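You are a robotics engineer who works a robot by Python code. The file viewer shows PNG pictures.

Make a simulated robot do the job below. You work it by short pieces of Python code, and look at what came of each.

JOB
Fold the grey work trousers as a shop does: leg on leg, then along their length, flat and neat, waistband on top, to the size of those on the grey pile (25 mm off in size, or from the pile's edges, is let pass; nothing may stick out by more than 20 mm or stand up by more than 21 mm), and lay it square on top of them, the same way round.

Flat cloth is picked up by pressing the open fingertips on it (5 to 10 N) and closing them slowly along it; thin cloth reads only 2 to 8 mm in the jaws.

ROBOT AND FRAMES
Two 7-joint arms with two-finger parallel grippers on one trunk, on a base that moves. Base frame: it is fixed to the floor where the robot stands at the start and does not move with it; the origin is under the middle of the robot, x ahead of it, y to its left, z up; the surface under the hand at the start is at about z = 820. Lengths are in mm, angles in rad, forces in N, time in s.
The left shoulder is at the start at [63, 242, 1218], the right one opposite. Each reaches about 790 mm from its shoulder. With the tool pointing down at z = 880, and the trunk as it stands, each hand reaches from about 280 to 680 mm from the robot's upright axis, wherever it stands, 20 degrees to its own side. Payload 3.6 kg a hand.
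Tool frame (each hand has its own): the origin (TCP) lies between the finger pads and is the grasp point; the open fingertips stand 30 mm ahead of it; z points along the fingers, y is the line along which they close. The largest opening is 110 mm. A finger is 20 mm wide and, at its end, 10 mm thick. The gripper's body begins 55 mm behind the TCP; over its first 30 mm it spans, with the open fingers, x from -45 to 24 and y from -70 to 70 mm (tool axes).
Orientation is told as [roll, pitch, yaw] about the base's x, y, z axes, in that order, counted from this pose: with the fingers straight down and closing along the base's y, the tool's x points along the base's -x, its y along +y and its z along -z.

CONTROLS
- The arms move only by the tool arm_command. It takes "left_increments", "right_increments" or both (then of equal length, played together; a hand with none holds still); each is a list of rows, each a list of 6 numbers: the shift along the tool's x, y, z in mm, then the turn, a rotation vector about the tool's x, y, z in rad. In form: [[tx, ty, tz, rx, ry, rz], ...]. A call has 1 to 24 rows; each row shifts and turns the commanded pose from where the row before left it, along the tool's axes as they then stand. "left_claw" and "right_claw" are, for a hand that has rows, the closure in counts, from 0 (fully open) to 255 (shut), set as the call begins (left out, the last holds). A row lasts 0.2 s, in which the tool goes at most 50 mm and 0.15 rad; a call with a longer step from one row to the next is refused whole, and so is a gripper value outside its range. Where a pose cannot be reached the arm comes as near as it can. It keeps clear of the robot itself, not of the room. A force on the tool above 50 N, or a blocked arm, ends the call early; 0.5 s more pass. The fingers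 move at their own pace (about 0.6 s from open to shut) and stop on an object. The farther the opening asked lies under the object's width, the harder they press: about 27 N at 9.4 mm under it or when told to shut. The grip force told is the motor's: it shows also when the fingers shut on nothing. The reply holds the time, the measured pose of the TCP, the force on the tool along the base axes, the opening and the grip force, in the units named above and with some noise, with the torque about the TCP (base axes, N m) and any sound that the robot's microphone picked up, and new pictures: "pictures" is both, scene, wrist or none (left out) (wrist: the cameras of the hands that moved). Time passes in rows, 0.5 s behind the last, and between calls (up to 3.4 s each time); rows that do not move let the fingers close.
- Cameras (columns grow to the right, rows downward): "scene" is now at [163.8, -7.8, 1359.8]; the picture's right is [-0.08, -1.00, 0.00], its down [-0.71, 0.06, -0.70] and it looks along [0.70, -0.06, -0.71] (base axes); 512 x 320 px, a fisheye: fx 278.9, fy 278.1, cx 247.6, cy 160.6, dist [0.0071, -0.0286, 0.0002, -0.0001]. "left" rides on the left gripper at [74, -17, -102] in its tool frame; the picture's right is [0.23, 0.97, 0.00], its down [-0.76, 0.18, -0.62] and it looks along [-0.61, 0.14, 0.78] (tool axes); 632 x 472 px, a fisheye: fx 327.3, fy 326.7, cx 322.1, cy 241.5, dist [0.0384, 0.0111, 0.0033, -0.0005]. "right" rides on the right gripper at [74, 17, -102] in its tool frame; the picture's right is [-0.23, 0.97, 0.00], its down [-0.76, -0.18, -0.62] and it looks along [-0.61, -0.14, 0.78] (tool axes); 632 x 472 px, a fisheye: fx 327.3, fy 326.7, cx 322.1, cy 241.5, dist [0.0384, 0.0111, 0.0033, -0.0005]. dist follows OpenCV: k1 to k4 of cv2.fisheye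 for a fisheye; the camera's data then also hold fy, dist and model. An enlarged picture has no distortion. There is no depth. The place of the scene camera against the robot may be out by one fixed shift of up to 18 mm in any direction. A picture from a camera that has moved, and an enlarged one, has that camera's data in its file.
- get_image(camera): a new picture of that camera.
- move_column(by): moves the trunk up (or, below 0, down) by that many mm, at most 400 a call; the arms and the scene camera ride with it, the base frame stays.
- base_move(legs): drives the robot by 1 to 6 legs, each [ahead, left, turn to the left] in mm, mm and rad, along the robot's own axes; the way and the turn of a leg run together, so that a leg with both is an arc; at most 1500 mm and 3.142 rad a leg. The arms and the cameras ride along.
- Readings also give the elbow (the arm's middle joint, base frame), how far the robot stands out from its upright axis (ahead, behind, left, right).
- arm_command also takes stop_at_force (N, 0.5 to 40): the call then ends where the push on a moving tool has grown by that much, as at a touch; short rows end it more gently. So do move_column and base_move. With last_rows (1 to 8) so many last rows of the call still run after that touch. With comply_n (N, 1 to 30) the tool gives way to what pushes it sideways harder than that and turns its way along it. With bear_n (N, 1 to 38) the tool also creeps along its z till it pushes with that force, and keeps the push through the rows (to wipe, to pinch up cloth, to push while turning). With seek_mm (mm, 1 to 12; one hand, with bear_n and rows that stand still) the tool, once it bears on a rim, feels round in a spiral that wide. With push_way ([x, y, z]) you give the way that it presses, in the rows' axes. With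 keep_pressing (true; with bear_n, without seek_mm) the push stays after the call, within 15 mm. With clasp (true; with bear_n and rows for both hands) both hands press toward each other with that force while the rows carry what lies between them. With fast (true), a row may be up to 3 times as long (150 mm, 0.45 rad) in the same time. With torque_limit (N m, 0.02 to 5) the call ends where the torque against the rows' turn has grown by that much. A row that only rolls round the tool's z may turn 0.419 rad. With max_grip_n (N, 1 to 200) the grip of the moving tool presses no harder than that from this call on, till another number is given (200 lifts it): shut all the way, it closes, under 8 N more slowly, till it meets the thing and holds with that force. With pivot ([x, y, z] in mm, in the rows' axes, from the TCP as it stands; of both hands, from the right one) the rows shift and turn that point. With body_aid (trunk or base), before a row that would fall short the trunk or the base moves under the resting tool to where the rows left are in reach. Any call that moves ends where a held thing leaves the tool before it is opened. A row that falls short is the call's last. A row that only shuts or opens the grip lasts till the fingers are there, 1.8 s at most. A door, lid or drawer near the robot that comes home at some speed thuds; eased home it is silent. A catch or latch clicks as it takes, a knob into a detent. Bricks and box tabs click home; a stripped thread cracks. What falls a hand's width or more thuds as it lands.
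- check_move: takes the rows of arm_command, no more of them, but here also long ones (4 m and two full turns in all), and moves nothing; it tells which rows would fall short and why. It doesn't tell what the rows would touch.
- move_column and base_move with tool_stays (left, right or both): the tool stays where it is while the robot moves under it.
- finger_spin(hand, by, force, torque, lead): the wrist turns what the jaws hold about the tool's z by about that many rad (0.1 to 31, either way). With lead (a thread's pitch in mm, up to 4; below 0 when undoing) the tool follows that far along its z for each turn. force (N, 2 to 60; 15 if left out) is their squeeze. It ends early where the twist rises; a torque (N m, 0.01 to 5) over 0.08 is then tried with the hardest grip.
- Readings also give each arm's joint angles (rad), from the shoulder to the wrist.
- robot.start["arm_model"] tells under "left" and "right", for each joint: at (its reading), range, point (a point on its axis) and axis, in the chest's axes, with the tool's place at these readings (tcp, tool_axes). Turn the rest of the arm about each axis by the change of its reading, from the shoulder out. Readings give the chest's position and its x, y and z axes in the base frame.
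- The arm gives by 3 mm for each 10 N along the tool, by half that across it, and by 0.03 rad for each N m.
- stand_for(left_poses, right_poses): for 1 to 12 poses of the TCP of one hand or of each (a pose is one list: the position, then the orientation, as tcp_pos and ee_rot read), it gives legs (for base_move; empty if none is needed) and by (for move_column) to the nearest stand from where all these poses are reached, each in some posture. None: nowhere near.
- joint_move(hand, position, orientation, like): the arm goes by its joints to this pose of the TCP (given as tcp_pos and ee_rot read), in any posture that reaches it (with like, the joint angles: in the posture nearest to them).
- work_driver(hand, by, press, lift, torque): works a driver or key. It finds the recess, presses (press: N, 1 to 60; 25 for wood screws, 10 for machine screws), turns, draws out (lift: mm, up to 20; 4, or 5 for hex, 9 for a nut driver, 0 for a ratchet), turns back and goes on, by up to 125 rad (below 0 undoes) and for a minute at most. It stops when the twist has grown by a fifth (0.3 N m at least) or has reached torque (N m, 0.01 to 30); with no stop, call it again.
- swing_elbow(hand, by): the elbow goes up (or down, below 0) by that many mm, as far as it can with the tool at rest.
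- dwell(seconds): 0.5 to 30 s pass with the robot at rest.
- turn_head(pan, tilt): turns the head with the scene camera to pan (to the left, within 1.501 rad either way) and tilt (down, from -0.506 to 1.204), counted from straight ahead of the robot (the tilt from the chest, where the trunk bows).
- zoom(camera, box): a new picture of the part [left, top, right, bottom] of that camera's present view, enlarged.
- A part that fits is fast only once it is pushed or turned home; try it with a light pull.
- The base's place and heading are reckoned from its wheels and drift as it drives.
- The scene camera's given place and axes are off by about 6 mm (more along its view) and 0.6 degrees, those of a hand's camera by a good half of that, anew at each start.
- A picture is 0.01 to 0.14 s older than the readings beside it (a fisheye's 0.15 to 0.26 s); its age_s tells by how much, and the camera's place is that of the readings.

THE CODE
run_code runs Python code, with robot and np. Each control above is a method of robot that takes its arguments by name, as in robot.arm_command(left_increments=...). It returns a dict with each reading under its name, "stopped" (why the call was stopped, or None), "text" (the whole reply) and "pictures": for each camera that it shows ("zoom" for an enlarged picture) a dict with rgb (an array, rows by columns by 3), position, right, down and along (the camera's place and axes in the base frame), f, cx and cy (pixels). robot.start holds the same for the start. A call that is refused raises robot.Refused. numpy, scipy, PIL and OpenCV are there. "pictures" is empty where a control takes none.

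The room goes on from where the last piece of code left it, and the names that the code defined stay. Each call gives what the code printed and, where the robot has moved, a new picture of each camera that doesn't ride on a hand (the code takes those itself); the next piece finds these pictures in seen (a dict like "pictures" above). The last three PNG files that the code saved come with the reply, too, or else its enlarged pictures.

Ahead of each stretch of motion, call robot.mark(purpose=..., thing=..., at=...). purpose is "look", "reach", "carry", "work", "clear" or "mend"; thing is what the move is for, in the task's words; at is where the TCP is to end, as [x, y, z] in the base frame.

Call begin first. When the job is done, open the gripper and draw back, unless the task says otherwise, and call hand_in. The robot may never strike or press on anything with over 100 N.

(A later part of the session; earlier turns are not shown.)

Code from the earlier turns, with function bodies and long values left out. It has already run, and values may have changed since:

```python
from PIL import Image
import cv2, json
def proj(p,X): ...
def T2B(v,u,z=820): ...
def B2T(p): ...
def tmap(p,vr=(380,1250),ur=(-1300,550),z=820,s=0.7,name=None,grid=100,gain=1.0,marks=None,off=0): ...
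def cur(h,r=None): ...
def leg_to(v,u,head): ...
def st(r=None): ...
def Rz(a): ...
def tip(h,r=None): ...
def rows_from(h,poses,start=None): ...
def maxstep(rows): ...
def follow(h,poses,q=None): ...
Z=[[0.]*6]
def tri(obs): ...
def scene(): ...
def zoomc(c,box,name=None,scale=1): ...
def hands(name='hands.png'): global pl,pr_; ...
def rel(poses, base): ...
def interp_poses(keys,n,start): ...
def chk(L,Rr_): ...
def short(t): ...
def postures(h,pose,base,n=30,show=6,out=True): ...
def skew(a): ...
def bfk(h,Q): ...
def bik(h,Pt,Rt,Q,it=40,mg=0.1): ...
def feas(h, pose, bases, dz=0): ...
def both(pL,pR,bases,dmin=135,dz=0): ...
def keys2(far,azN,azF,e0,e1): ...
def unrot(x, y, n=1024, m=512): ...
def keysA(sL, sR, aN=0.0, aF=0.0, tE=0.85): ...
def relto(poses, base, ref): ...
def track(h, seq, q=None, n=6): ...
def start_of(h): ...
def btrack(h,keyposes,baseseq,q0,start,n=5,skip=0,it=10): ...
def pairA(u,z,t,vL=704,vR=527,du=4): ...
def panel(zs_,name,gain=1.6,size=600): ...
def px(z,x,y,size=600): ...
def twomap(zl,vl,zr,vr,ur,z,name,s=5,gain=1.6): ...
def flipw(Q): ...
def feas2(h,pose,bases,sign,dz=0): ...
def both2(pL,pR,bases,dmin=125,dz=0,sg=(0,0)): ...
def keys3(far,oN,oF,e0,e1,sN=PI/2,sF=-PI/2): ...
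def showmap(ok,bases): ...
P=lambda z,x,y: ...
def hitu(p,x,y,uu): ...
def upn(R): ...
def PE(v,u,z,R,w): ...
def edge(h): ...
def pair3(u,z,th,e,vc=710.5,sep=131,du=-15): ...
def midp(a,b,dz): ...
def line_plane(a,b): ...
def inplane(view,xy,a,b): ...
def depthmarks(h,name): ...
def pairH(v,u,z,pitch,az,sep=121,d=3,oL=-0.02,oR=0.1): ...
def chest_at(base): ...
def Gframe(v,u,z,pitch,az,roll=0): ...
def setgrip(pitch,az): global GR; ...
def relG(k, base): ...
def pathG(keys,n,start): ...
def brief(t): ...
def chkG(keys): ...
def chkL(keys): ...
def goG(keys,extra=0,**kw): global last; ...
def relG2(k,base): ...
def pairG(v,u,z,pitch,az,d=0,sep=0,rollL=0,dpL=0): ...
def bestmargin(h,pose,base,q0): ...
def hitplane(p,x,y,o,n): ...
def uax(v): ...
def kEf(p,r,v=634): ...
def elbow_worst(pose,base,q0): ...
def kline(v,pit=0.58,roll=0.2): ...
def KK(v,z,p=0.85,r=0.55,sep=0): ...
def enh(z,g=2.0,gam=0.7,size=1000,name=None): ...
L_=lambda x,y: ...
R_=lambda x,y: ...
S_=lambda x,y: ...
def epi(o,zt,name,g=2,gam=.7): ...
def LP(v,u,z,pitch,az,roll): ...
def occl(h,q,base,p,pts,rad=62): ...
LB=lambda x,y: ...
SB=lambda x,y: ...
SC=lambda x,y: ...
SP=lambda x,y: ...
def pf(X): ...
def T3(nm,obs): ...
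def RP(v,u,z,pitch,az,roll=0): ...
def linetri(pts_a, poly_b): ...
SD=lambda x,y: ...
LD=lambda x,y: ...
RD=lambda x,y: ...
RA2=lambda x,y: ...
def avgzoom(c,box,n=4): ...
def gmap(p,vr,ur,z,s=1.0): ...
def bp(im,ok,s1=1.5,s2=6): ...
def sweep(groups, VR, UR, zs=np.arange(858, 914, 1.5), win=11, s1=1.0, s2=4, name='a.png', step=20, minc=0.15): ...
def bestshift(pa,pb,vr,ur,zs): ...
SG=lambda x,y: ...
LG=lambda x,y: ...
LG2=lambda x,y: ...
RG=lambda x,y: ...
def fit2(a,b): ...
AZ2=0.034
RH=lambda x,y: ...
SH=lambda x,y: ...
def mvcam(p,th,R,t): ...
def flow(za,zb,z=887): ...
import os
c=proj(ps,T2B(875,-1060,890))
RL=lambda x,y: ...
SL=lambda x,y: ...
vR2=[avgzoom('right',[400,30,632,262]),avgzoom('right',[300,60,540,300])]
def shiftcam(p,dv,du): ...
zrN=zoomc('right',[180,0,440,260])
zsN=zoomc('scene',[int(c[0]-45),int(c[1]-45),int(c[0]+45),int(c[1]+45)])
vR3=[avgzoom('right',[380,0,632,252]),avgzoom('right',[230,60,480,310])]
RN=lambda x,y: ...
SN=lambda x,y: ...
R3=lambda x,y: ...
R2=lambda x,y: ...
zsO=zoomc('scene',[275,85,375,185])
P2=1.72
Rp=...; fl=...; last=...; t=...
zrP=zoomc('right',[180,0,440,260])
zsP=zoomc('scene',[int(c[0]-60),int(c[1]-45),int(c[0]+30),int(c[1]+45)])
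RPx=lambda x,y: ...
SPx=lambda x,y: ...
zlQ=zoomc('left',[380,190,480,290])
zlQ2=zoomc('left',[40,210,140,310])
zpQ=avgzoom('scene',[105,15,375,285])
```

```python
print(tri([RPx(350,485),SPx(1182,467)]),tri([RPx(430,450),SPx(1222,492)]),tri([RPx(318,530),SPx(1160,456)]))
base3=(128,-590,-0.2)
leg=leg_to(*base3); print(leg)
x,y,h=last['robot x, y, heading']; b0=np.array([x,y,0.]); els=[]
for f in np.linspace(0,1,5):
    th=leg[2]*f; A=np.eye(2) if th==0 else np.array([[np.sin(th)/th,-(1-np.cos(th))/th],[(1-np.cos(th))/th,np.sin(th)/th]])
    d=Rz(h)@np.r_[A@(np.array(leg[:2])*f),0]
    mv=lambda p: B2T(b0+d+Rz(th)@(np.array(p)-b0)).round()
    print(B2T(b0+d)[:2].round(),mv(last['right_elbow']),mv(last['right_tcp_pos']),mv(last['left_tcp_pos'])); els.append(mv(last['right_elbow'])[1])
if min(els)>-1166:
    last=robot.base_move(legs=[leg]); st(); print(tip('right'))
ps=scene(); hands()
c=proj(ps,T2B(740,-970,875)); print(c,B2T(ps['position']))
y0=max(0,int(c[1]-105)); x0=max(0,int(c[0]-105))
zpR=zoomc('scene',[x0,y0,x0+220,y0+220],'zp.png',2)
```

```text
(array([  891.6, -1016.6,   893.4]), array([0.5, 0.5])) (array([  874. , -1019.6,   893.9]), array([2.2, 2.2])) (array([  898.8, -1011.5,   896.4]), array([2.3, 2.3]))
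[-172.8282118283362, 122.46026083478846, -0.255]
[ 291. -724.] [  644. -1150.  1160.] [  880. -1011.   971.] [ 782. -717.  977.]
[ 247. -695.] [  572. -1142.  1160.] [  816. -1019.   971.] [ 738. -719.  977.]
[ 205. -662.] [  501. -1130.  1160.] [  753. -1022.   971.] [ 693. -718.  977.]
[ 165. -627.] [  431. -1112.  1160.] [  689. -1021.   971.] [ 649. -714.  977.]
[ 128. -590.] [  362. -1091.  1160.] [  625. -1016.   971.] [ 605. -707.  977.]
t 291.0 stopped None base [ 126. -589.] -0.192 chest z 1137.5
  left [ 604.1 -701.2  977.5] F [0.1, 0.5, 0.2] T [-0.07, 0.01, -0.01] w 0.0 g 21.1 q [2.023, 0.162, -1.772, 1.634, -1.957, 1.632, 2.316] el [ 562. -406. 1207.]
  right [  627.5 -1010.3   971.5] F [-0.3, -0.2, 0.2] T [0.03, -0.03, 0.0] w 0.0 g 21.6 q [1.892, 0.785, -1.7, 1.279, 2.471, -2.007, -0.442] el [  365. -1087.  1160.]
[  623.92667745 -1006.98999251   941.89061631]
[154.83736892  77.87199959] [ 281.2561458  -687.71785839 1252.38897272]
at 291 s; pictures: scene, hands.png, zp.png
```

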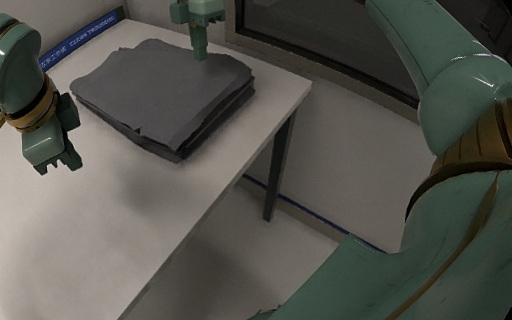

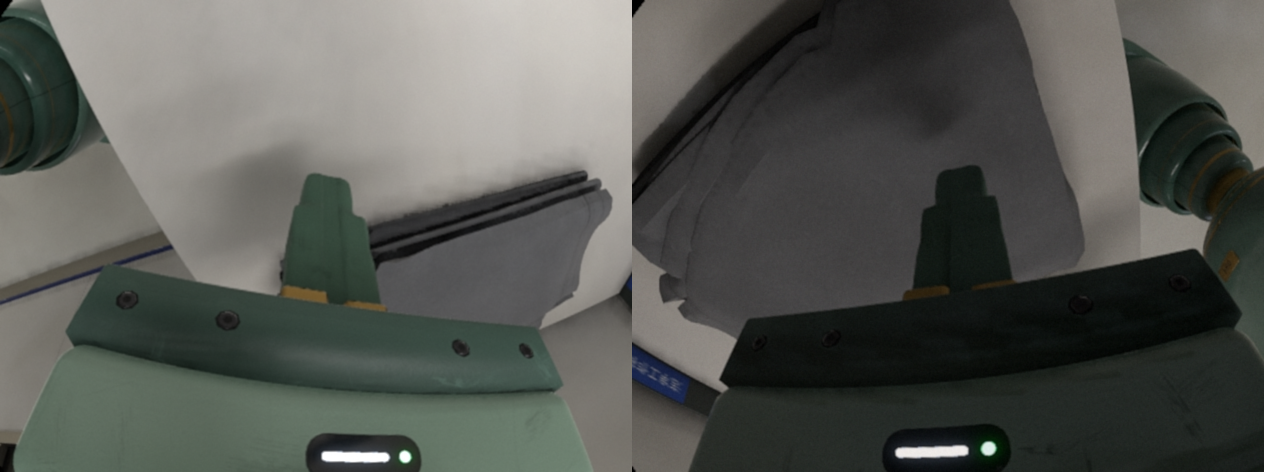

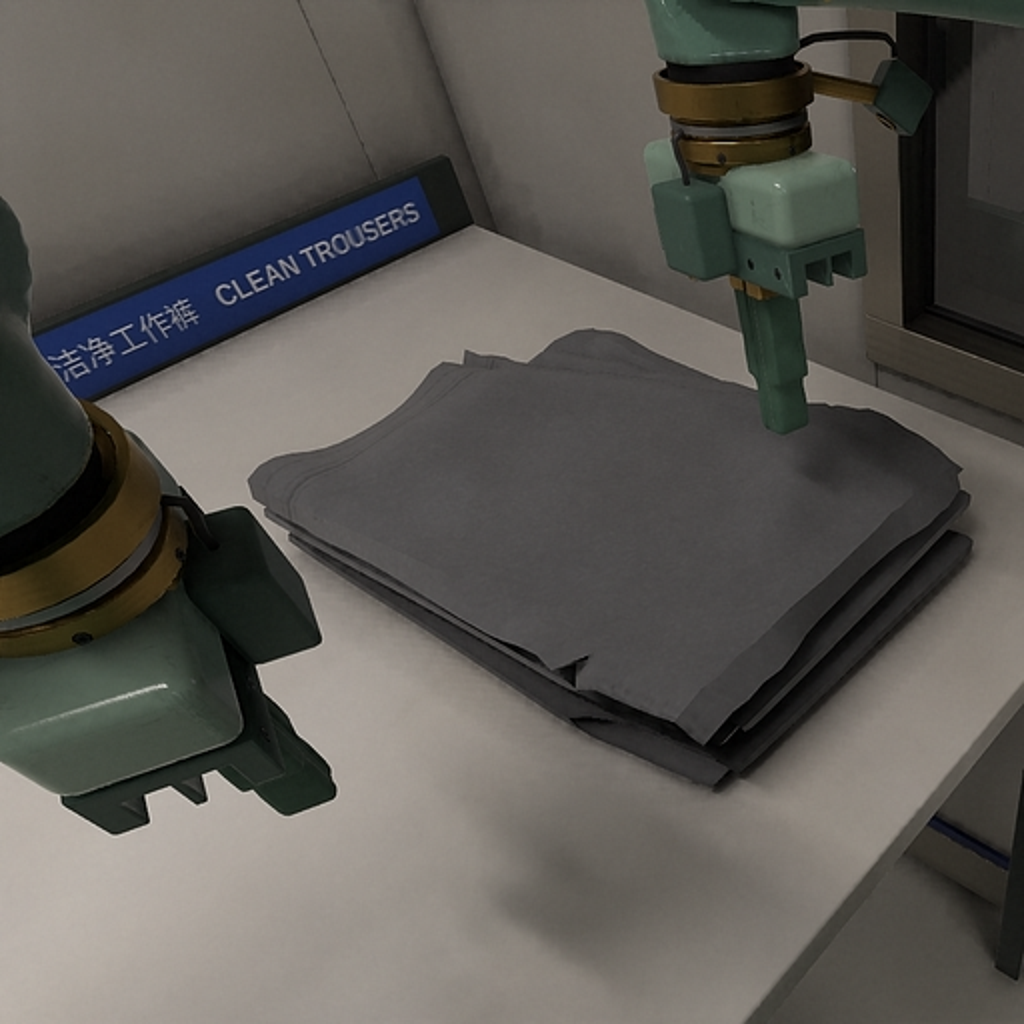

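```python
vR4=[avgzoom('right',[170,0,470,300]),avgzoom('right',[20,30,320,330])]
vS4=avgzoom('scene',[95,15,265,185])
for vr,ur in [((680,760),(-1030,-950)),((740,820),(-1000,-920))]:
    print(bestshift(vR4[1],vS4,vr,ur,[886,888,889,890,892]))
a=tmap(zpQ if zpQ['rgb'].dtype==np.uint8 else dict(zpQ,rgb=zpQ['rgb'].astype(np.uint8)),(520,970),(-1160,-790),880,1.8,'m1.png',50,2.0); b=tmap(zpR,(520,970),(-1160,-790),880,1.8,'m2.png',50,2.0)
Image.fromarray(np.hstack([np.array(Image.open('m1.png')),np.array(Image.open('m2.png'))])).save('map.png'); os.remove('m1.png'); os.remove('m2.png')
flow(zpQ,vS4,889)
```

```text
[(886, 0.13, np.int64(-3), np.int64(-4)), (888, 0.32, np.int64(4), np.int64(-8)), (889, 0.72, np.int64(3), np.int64(-8)), (890, 0.77, np.int64(3), np.int64(-7)), (892, 0.73, np.int64(1), np.int64(-4))]
[(886, 0.15, np.int64(-8), np.int64(7)), (888, 0.38, np.int64(4), np.int64(-8)), (889, 0.71, np.int64(3), np.int64(-8)), (890, 0.76, np.int64(3), np.int64(-7)), (892, 0.74, np.int64(2), np.int64(-4))]
860 [(1, 8, 0.54), (5, 6, 0.65), (5, 7, 0.67)]
760 [(0, 8, 0.54), (3, 6, 0.78), (4, 6, 0.55)]
660 [(-2, 7, 0.69), (3, 5, 0.73), (5, 4, 0.27)]
590 [(-1, 6, 0.59), (4, 3, 0.68), (4, 3, 0.55)]
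at 291 s; pictures: map.png
```

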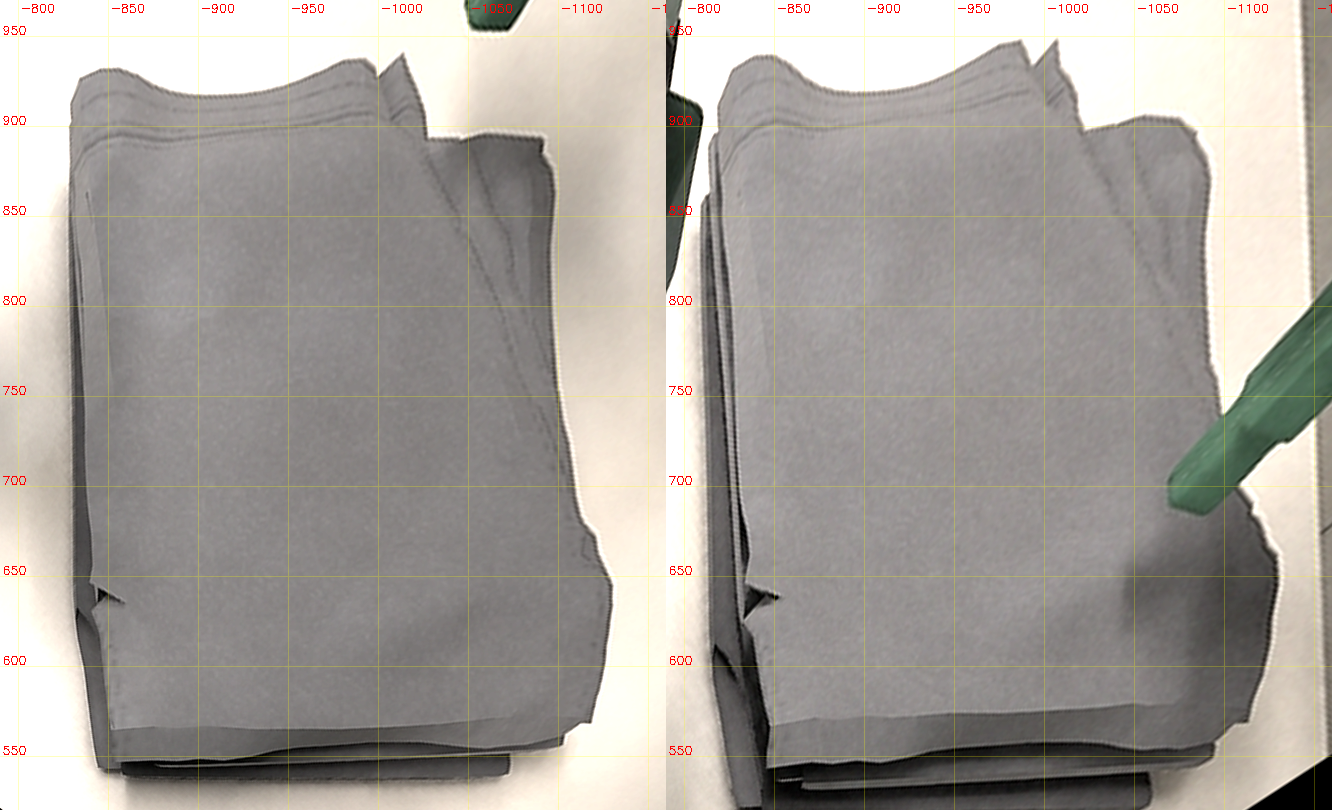

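```python
vS4s=shiftcam(vS4,-3,7.5)
print(bestshift(vR4[1],vS4s,(680,760),(-1030,-950),[888,889,890]))
H,Q=sweep([vR4,[vS4s]],(540,950),(-1130,-810),name='a.png',win=8,minc=0.25,zs=np.arange(866,912,1.0))
zQs=shiftcam(mvcam(zpQ,0.012,np.array([[np.cos(.012),-np.sin(.012)],[np.sin(.012),np.cos(.012)]]),np.array([750,-960])-np.array([[np.cos(.012),-np.sin(.012)],[np.sin(.012),np.cos(.012)]])@np.array([750,-960])),0,13.5)
print(bestshift(zQs,vS4s,(680,760),(-1030,-950),[888,889,890]))
H,Q=sweep([[zQs],[vS4s],vR4],(540,950),(-1130,-810),name='b.png',win=8,minc=0.22,zs=np.arange(866,912,1.0))
```

```text
[(888, 0.79, np.int64(1), np.int64(-3)), (889, 0.78, np.int64(0), np.int64(-1)), (890, 0.78, np.int64(0), np.int64(0))]
[(888, 0.77, np.int64(0), np.int64(0)), (889, 0.78, np.int64(0), np.int64(0)), (890, 0.77, np.int64(-1), np.int64(0))]
at 291 s; pictures: a.png, b.png
```

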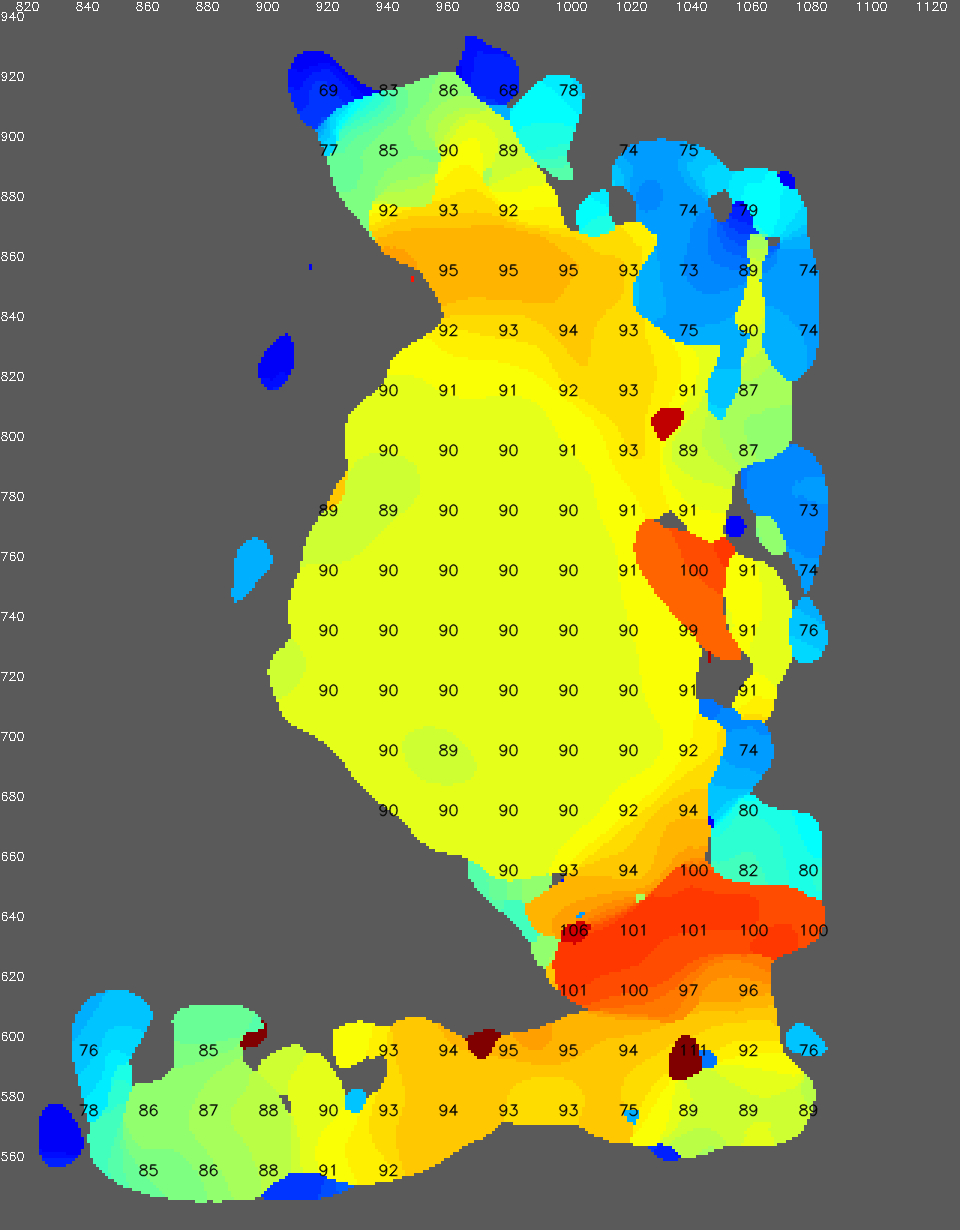

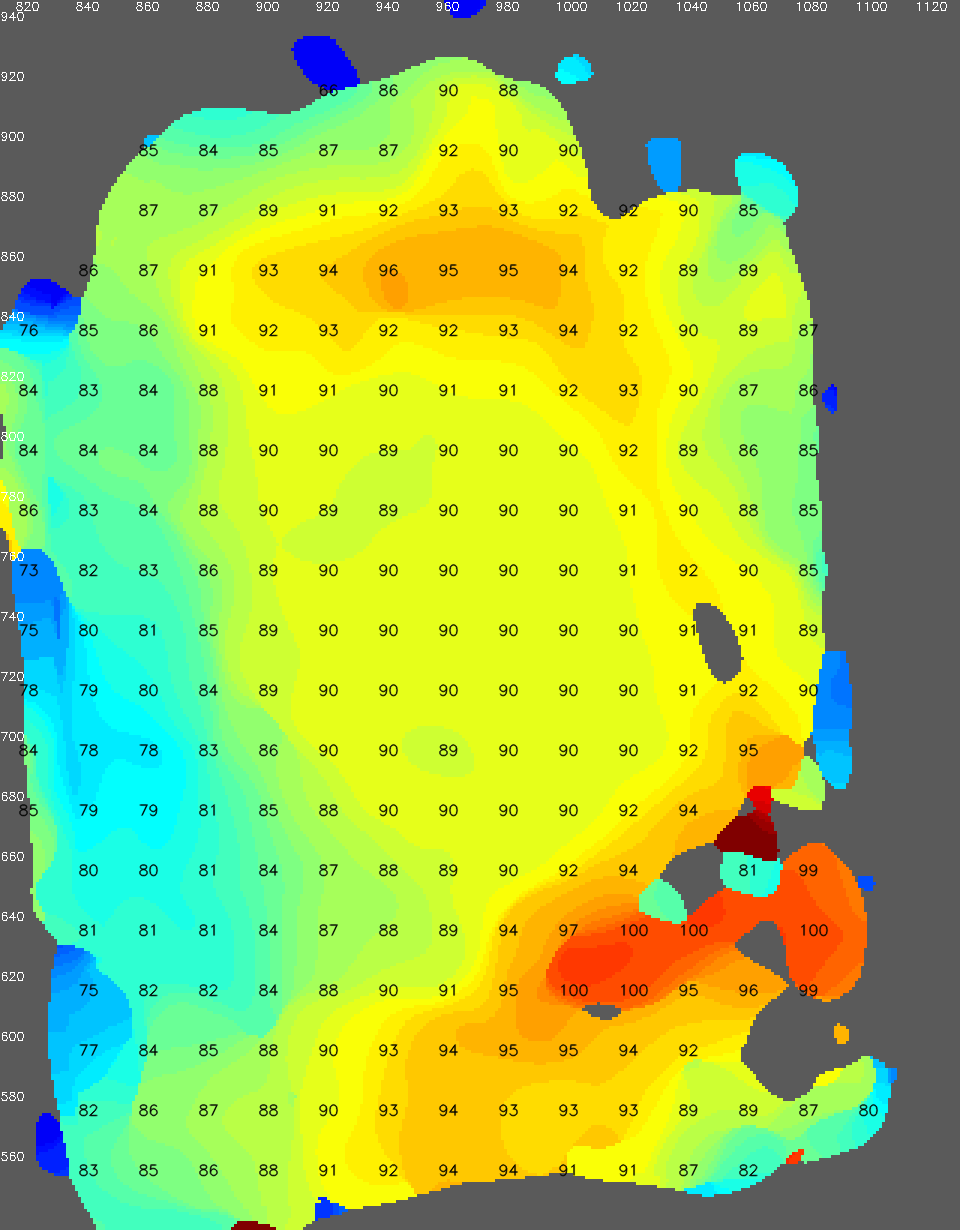

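```python
AZ3=-0.21; P3=1.62
def pat(v,u,pre=[]):
    global last
    Rp=interp_poses(pre+[RP(v,u,915,P3,AZ3),RP(v,u,896,P3,AZ3)],4+len(pre),cur('right'))
    ex=[RP(v,u,868,P3,AZ3)]
    t=chk(None,Rp+ex); fl=follow('right',Rp+ex); print(brief(t),maxstep(rows_from('right',Rp)),min(f[2][1] for f in fl))
    if 'every row' in t and min(f[2][1] for f in fl)>-1166:
        robot.mark(purpose="work",thing="ridge in the top of the grey work trousers",at=[float(x) for x in RP(v,u,875,P3,AZ3)[0]])
        last=robot.arm_command(right_increments=rows_from('right',Rp)+Z*5,bear_n=15); print(tip('right'),last['right_force'],last['stopped']); return True
if pat(628,-1017):
    Rp=interp_poses([RP(628,-1017,908,P3,AZ3),RP(634,-1040,925,P3,AZ3),RP(642,-1070,922,P3,AZ3)],4,cur('right'))
    t=chk(None,Rp); print(brief(t),maxstep(rows_from('right',Rp)))
    if 'every row' in t:
        last=robot.arm_command(right_increments=rows_from('right',Rp)+Z); st(); print(tip('right'))
hands(); ps=scene()
zpS=zoomc('scene',[95,15,265,185],'zp.png',2)
```

```text
OK (np.float64(11.9), np.float64(0.036)) -1097.1190419763627
[  627.42141114 -1014.50430176   879.12471967] [-2.5, 0.7, 15.3] None
OK (np.float64(22.4), np.float64(0.007))
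t 294.2 stopped None base [ 126. -589.] -0.192 chest z 1137.4
  left [ 605.  -701.8  977.4] F [0.0, 0.2, 0.1] T [-0.03, -0.01, 0.0] w 0.0 g 21.2 q [2.023, 0.162, -1.772, 1.634, -1.957, 1.632, 2.316] el [ 563. -407. 1207.]
  right [  642.8 -1073.6   944.8] F [-0.3, -0.1, 0.0] T [0.01, -0.03, 0.0] w 0.0 g 21.1 q [1.787, 0.813, -1.606, 1.114, 2.316, -1.936, -0.674] el [  360. -1093.  1138.]
[  641.64813767 -1070.79248418   914.95188126]
at 294 s; pictures: scene, hands.png, zp.png
```

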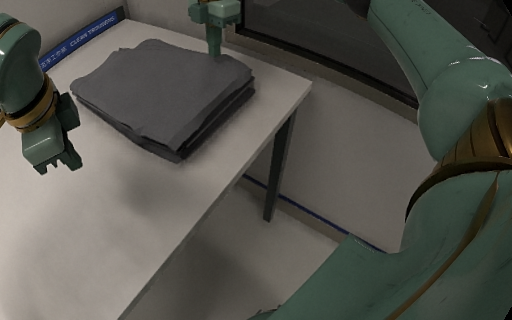

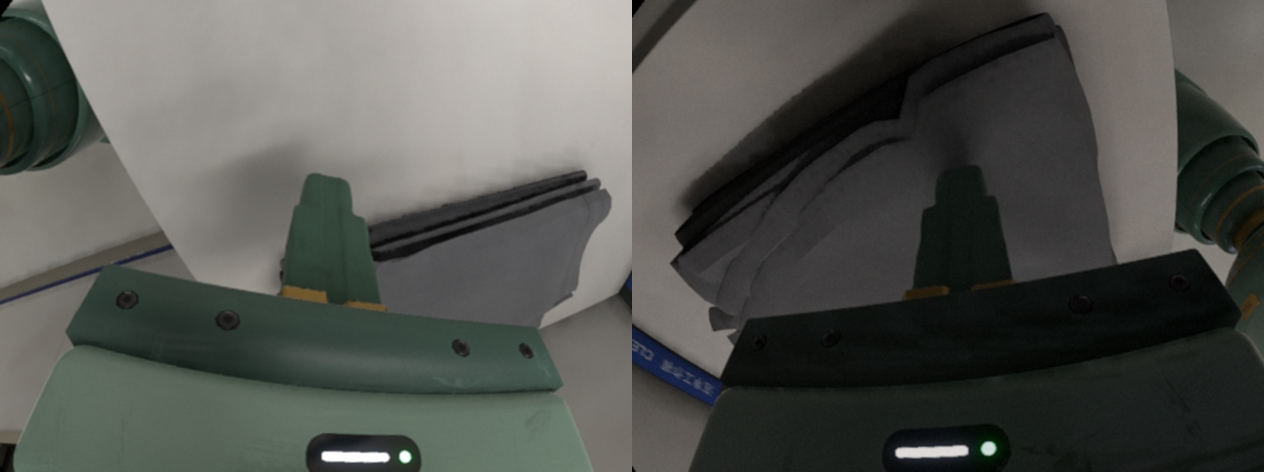

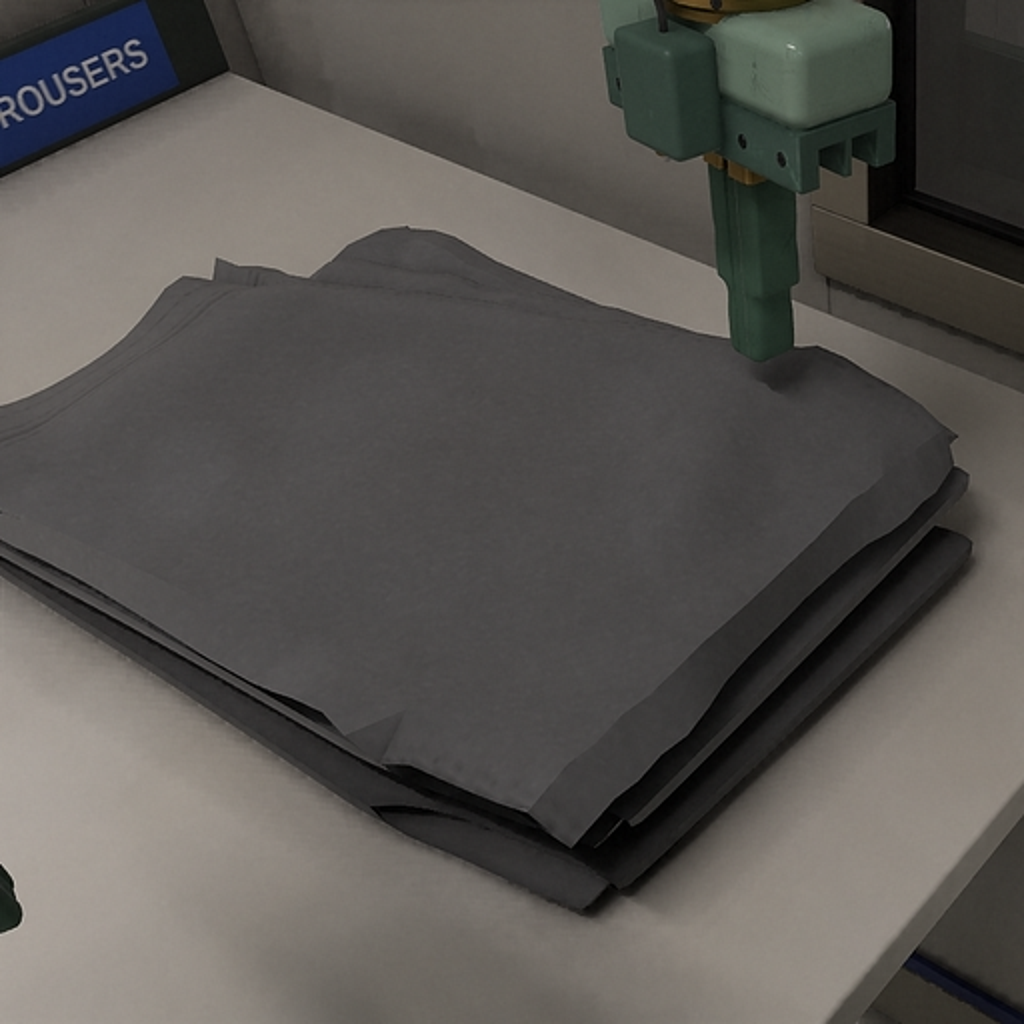

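```python
vS5=avgzoom('scene',[95,15,265,185])
def flow2(za,zb,pts,z=895,hw=14,m=12):
    for v,u in pts:
        vr,ur=(v-hw,v+hw),(u-hw,u+hw)
        a,oa=gmap(za,vr,ur,z); b,ob=gmap(zb,(vr[0]-m,vr[1]+m),(ur[0]-m,ur[1]+m),z)
        a=np.tanh(bp(a,oa,1,3)/.008).astype(np.float32); b=np.tanh(bp(b,ob,1,3)/.008).astype(np.float32)
        r=cv2.matchTemplate(b,a,cv2.TM_CCOEFF_NORMED); i=np.unravel_index(r.argmax(),r.shape); print((v,u),(int(m-i[0]),int(m-i[1]),round(float(r.max()),2)))
flow2(vS4s,shiftcam(vS5,-3,7.5),[(720,-960),(615,-990),(625,-1005),(630,-1020),(635,-1040),(600,-1020),(660,-1020),(580,-980),(630,-1080)])
cr=proj(ps,T2B(640,-835,878))
zs_=[zoomc('scene',[int(cr[0]-22),int(cr[1]-22),int(cr[0]+22),int(cr[1]+22)]) for _ in range(3)]
print([z_.get('age_s') for z_ in zs_])
Image.fromarray(np.hstack([np.array(enh(z_,3,.7,530)) for z_ in zs_])).save('c.png')
```

```text
(720, -960) (-1, 0, 0.8)
(615, -990) (-1, 1, 0.78)
(625, -1005) (-2, 2, 0.6)
(630, -1020) (-2, 2, 0.4)
(635, -1040) (-2, 2, 0.51)
(600, -1020) (-1, 2, 0.45)
(660, -1020) (-1, 1, 0.67)
(580, -980) (-1, 1, 0.74)
(630, -1080) (10, 4, 0.45)
[0.226, 0.226, 0.226]
at 294 s; pictures: c.png
```

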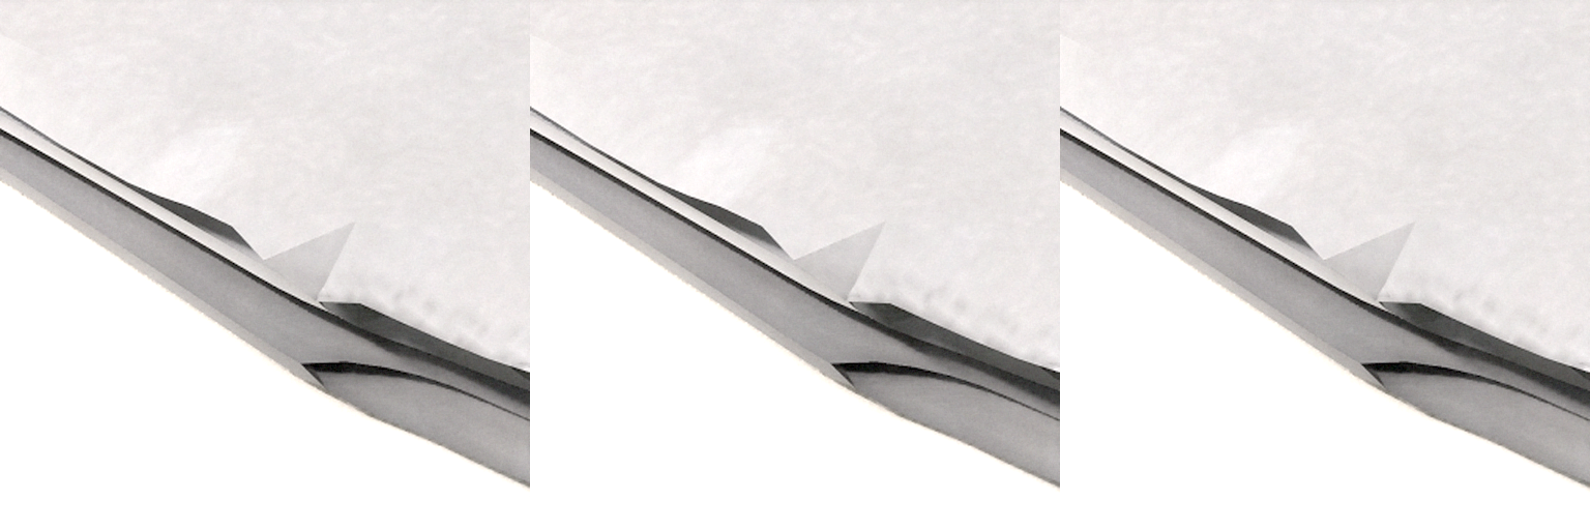

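```python
TR=RP(500,-1000,1010,1.5,AZ3)
Rp=interp_poses([RP(622,-1058,965,1.6,AZ3),TR],7,cur('right'))
pL,RLf=cur('left'); tl=B2T(pL)
TL=(T2B(tl[0]-45,tl[1]+20,tl[2]+50),RLf)
Lp=interp_poses([TL],7,cur('left'))
t=chk(Lp,Rp); fl=follow('right',Rp); print(brief(t),maxstep(rows_from('right',Rp)),[f[2][1].round() for f in fl])
if 'every row' in t and min(f[2][1] for f in fl)>-1166:
    robot.mark(purpose="clear",thing="folded grey work trousers on the grey pile",at=[float(x) for x in TR[0]])
    last=robot.arm_command(left_increments=rows_from('left',Lp)+Z*2,right_increments=rows_from('right',Rp)+Z*2,left_claw=0,right_claw=0); st(); print(tip('left'),tip('right'))
hands(); ps=scene()
zpT=zoomc('scene',[62,0,272,210],'zp.png',2)
```

```text
OK (np.float64(28.7), np.float64(0.02)) [np.float64(-1102.0), np.float64(-1108.0), np.float64(-1122.0), np.float64(-1132.0), np.float64(-1140.0), np.float64(-1146.0), np.float64(-1150.0)]
t 296.4 stopped None base [ 126. -589.] -0.192 chest z 1137.5
  left [ 560.  -681.2 1027.6] F [0.1, 0.0, 0.3] T [0.0, 0.02, -0.01] w 109.6 g 0.0 q [2.128, 0.229, -1.693, 1.819, -1.908, 1.721, 2.393] el [ 555. -384. 1240.]
  right [  497.8 -1001.   1039.8] F [-0.3, 0.1, 0.1] T [-0.01, -0.04, -0.01] w 109.9 g 0.1 q [2.063, 1.243, -1.597, 2.021, 2.457, -2.035, -0.126] el [  235. -1149.  1171.]
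[ 564.03782721 -682.54465571  997.90835058] [ 500.19788844 -999.09341088 1009.95347383]
at 296 s; pictures: scene, hands.png, zp.png
```

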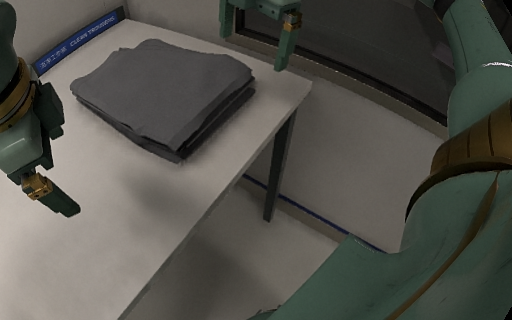

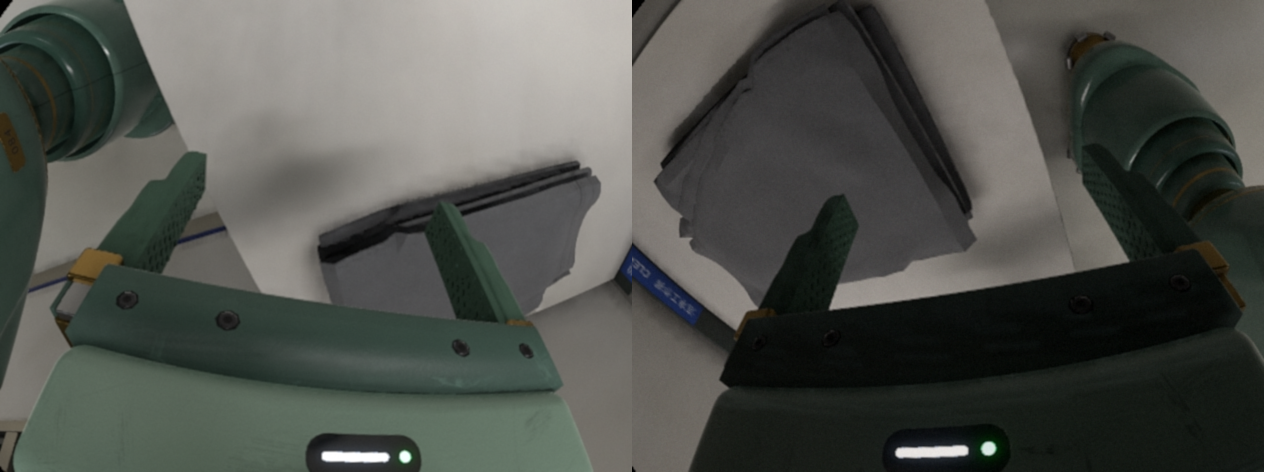

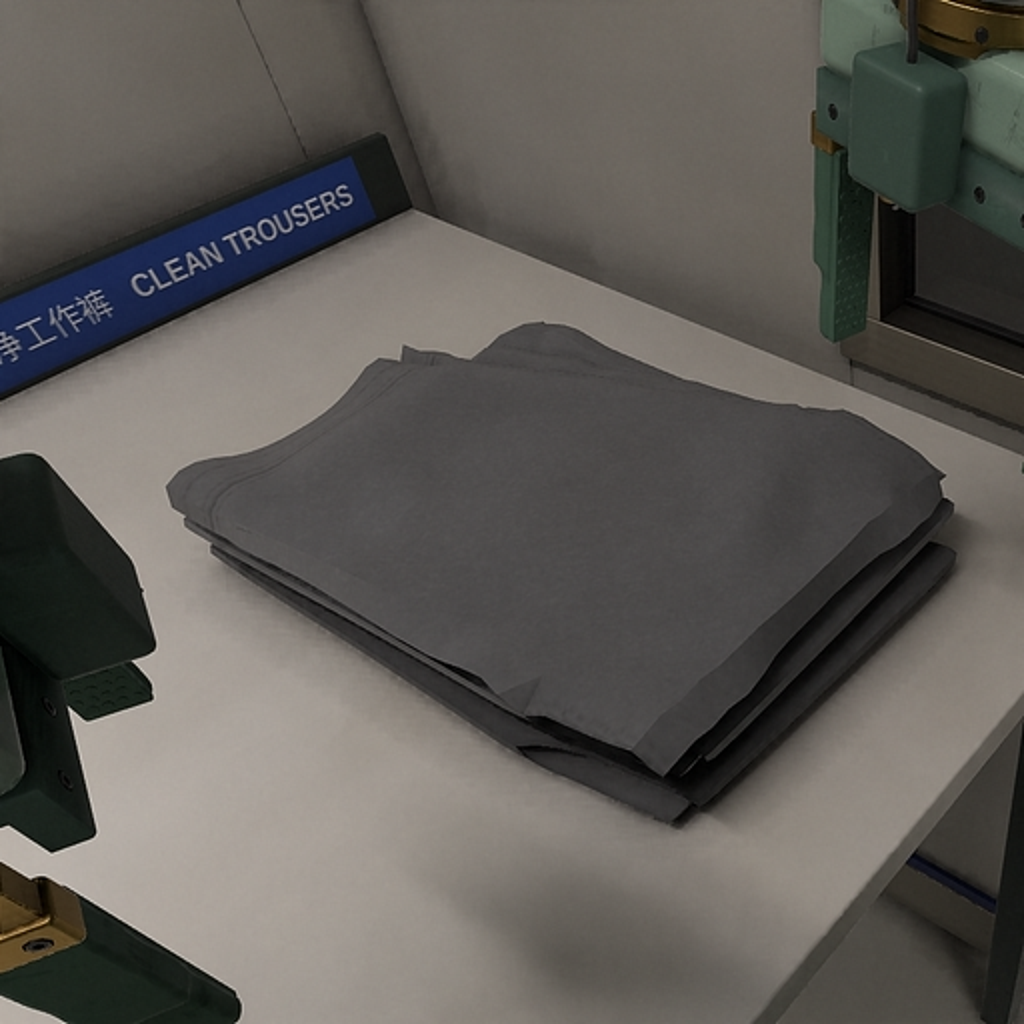

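```python
last=robot.dwell(seconds=3); st()
ps=scene(); zpU=avgzoom('scene',[62,0,272,210])
d=np.abs(cv2.GaussianBlur(zpU['rgb'].astype(np.float32),(0,0),1)-cv2.GaussianBlur(zpT['rgb'].astype(np.float32),(0,0),1)).mean(2); print('max change',d.max(),np.unravel_index(d.argmax(),d.shape))
zrU=avgzoom('right',[10,0,360,320]); print(zrU['rgb'].shape); enh(zrU,2.4,.7,1100,'a.png')
zlU=avgzoom('left',[305,90,615,400]); enh(zlU,2.0,.7,1100,'b.png')
enh(zpU,2.2,.7,1100,'c.png')
```

```text
t 299.4 stopped None base [ 126. -589.] -0.192 chest z 1137.5
  left [ 560.2 -681.2 1027.3] F [0.1, 0.0, 0.4] T [-0.01, 0.03, -0.01] w 109.6 g 0.1 q [2.128, 0.229, -1.693, 1.817, -1.908, 1.721, 2.393] el [ 555. -384. 1240.]
  right [  498.2 -1001.   1039.6] F [-0.3, 0.0, 0.1] T [-0.01, -0.04, -0.01] w 109.9 g 0.1 q [2.063, 1.243, -1.597, 2.021, 2.457, -2.035, -0.126] el [  235. -1149.  1171.]
max change 65.99144 (np.int64(0), np.int64(475))
(632, 632, 3)
at 299 s; pictures: scene, a.png, b.png, c.png
```

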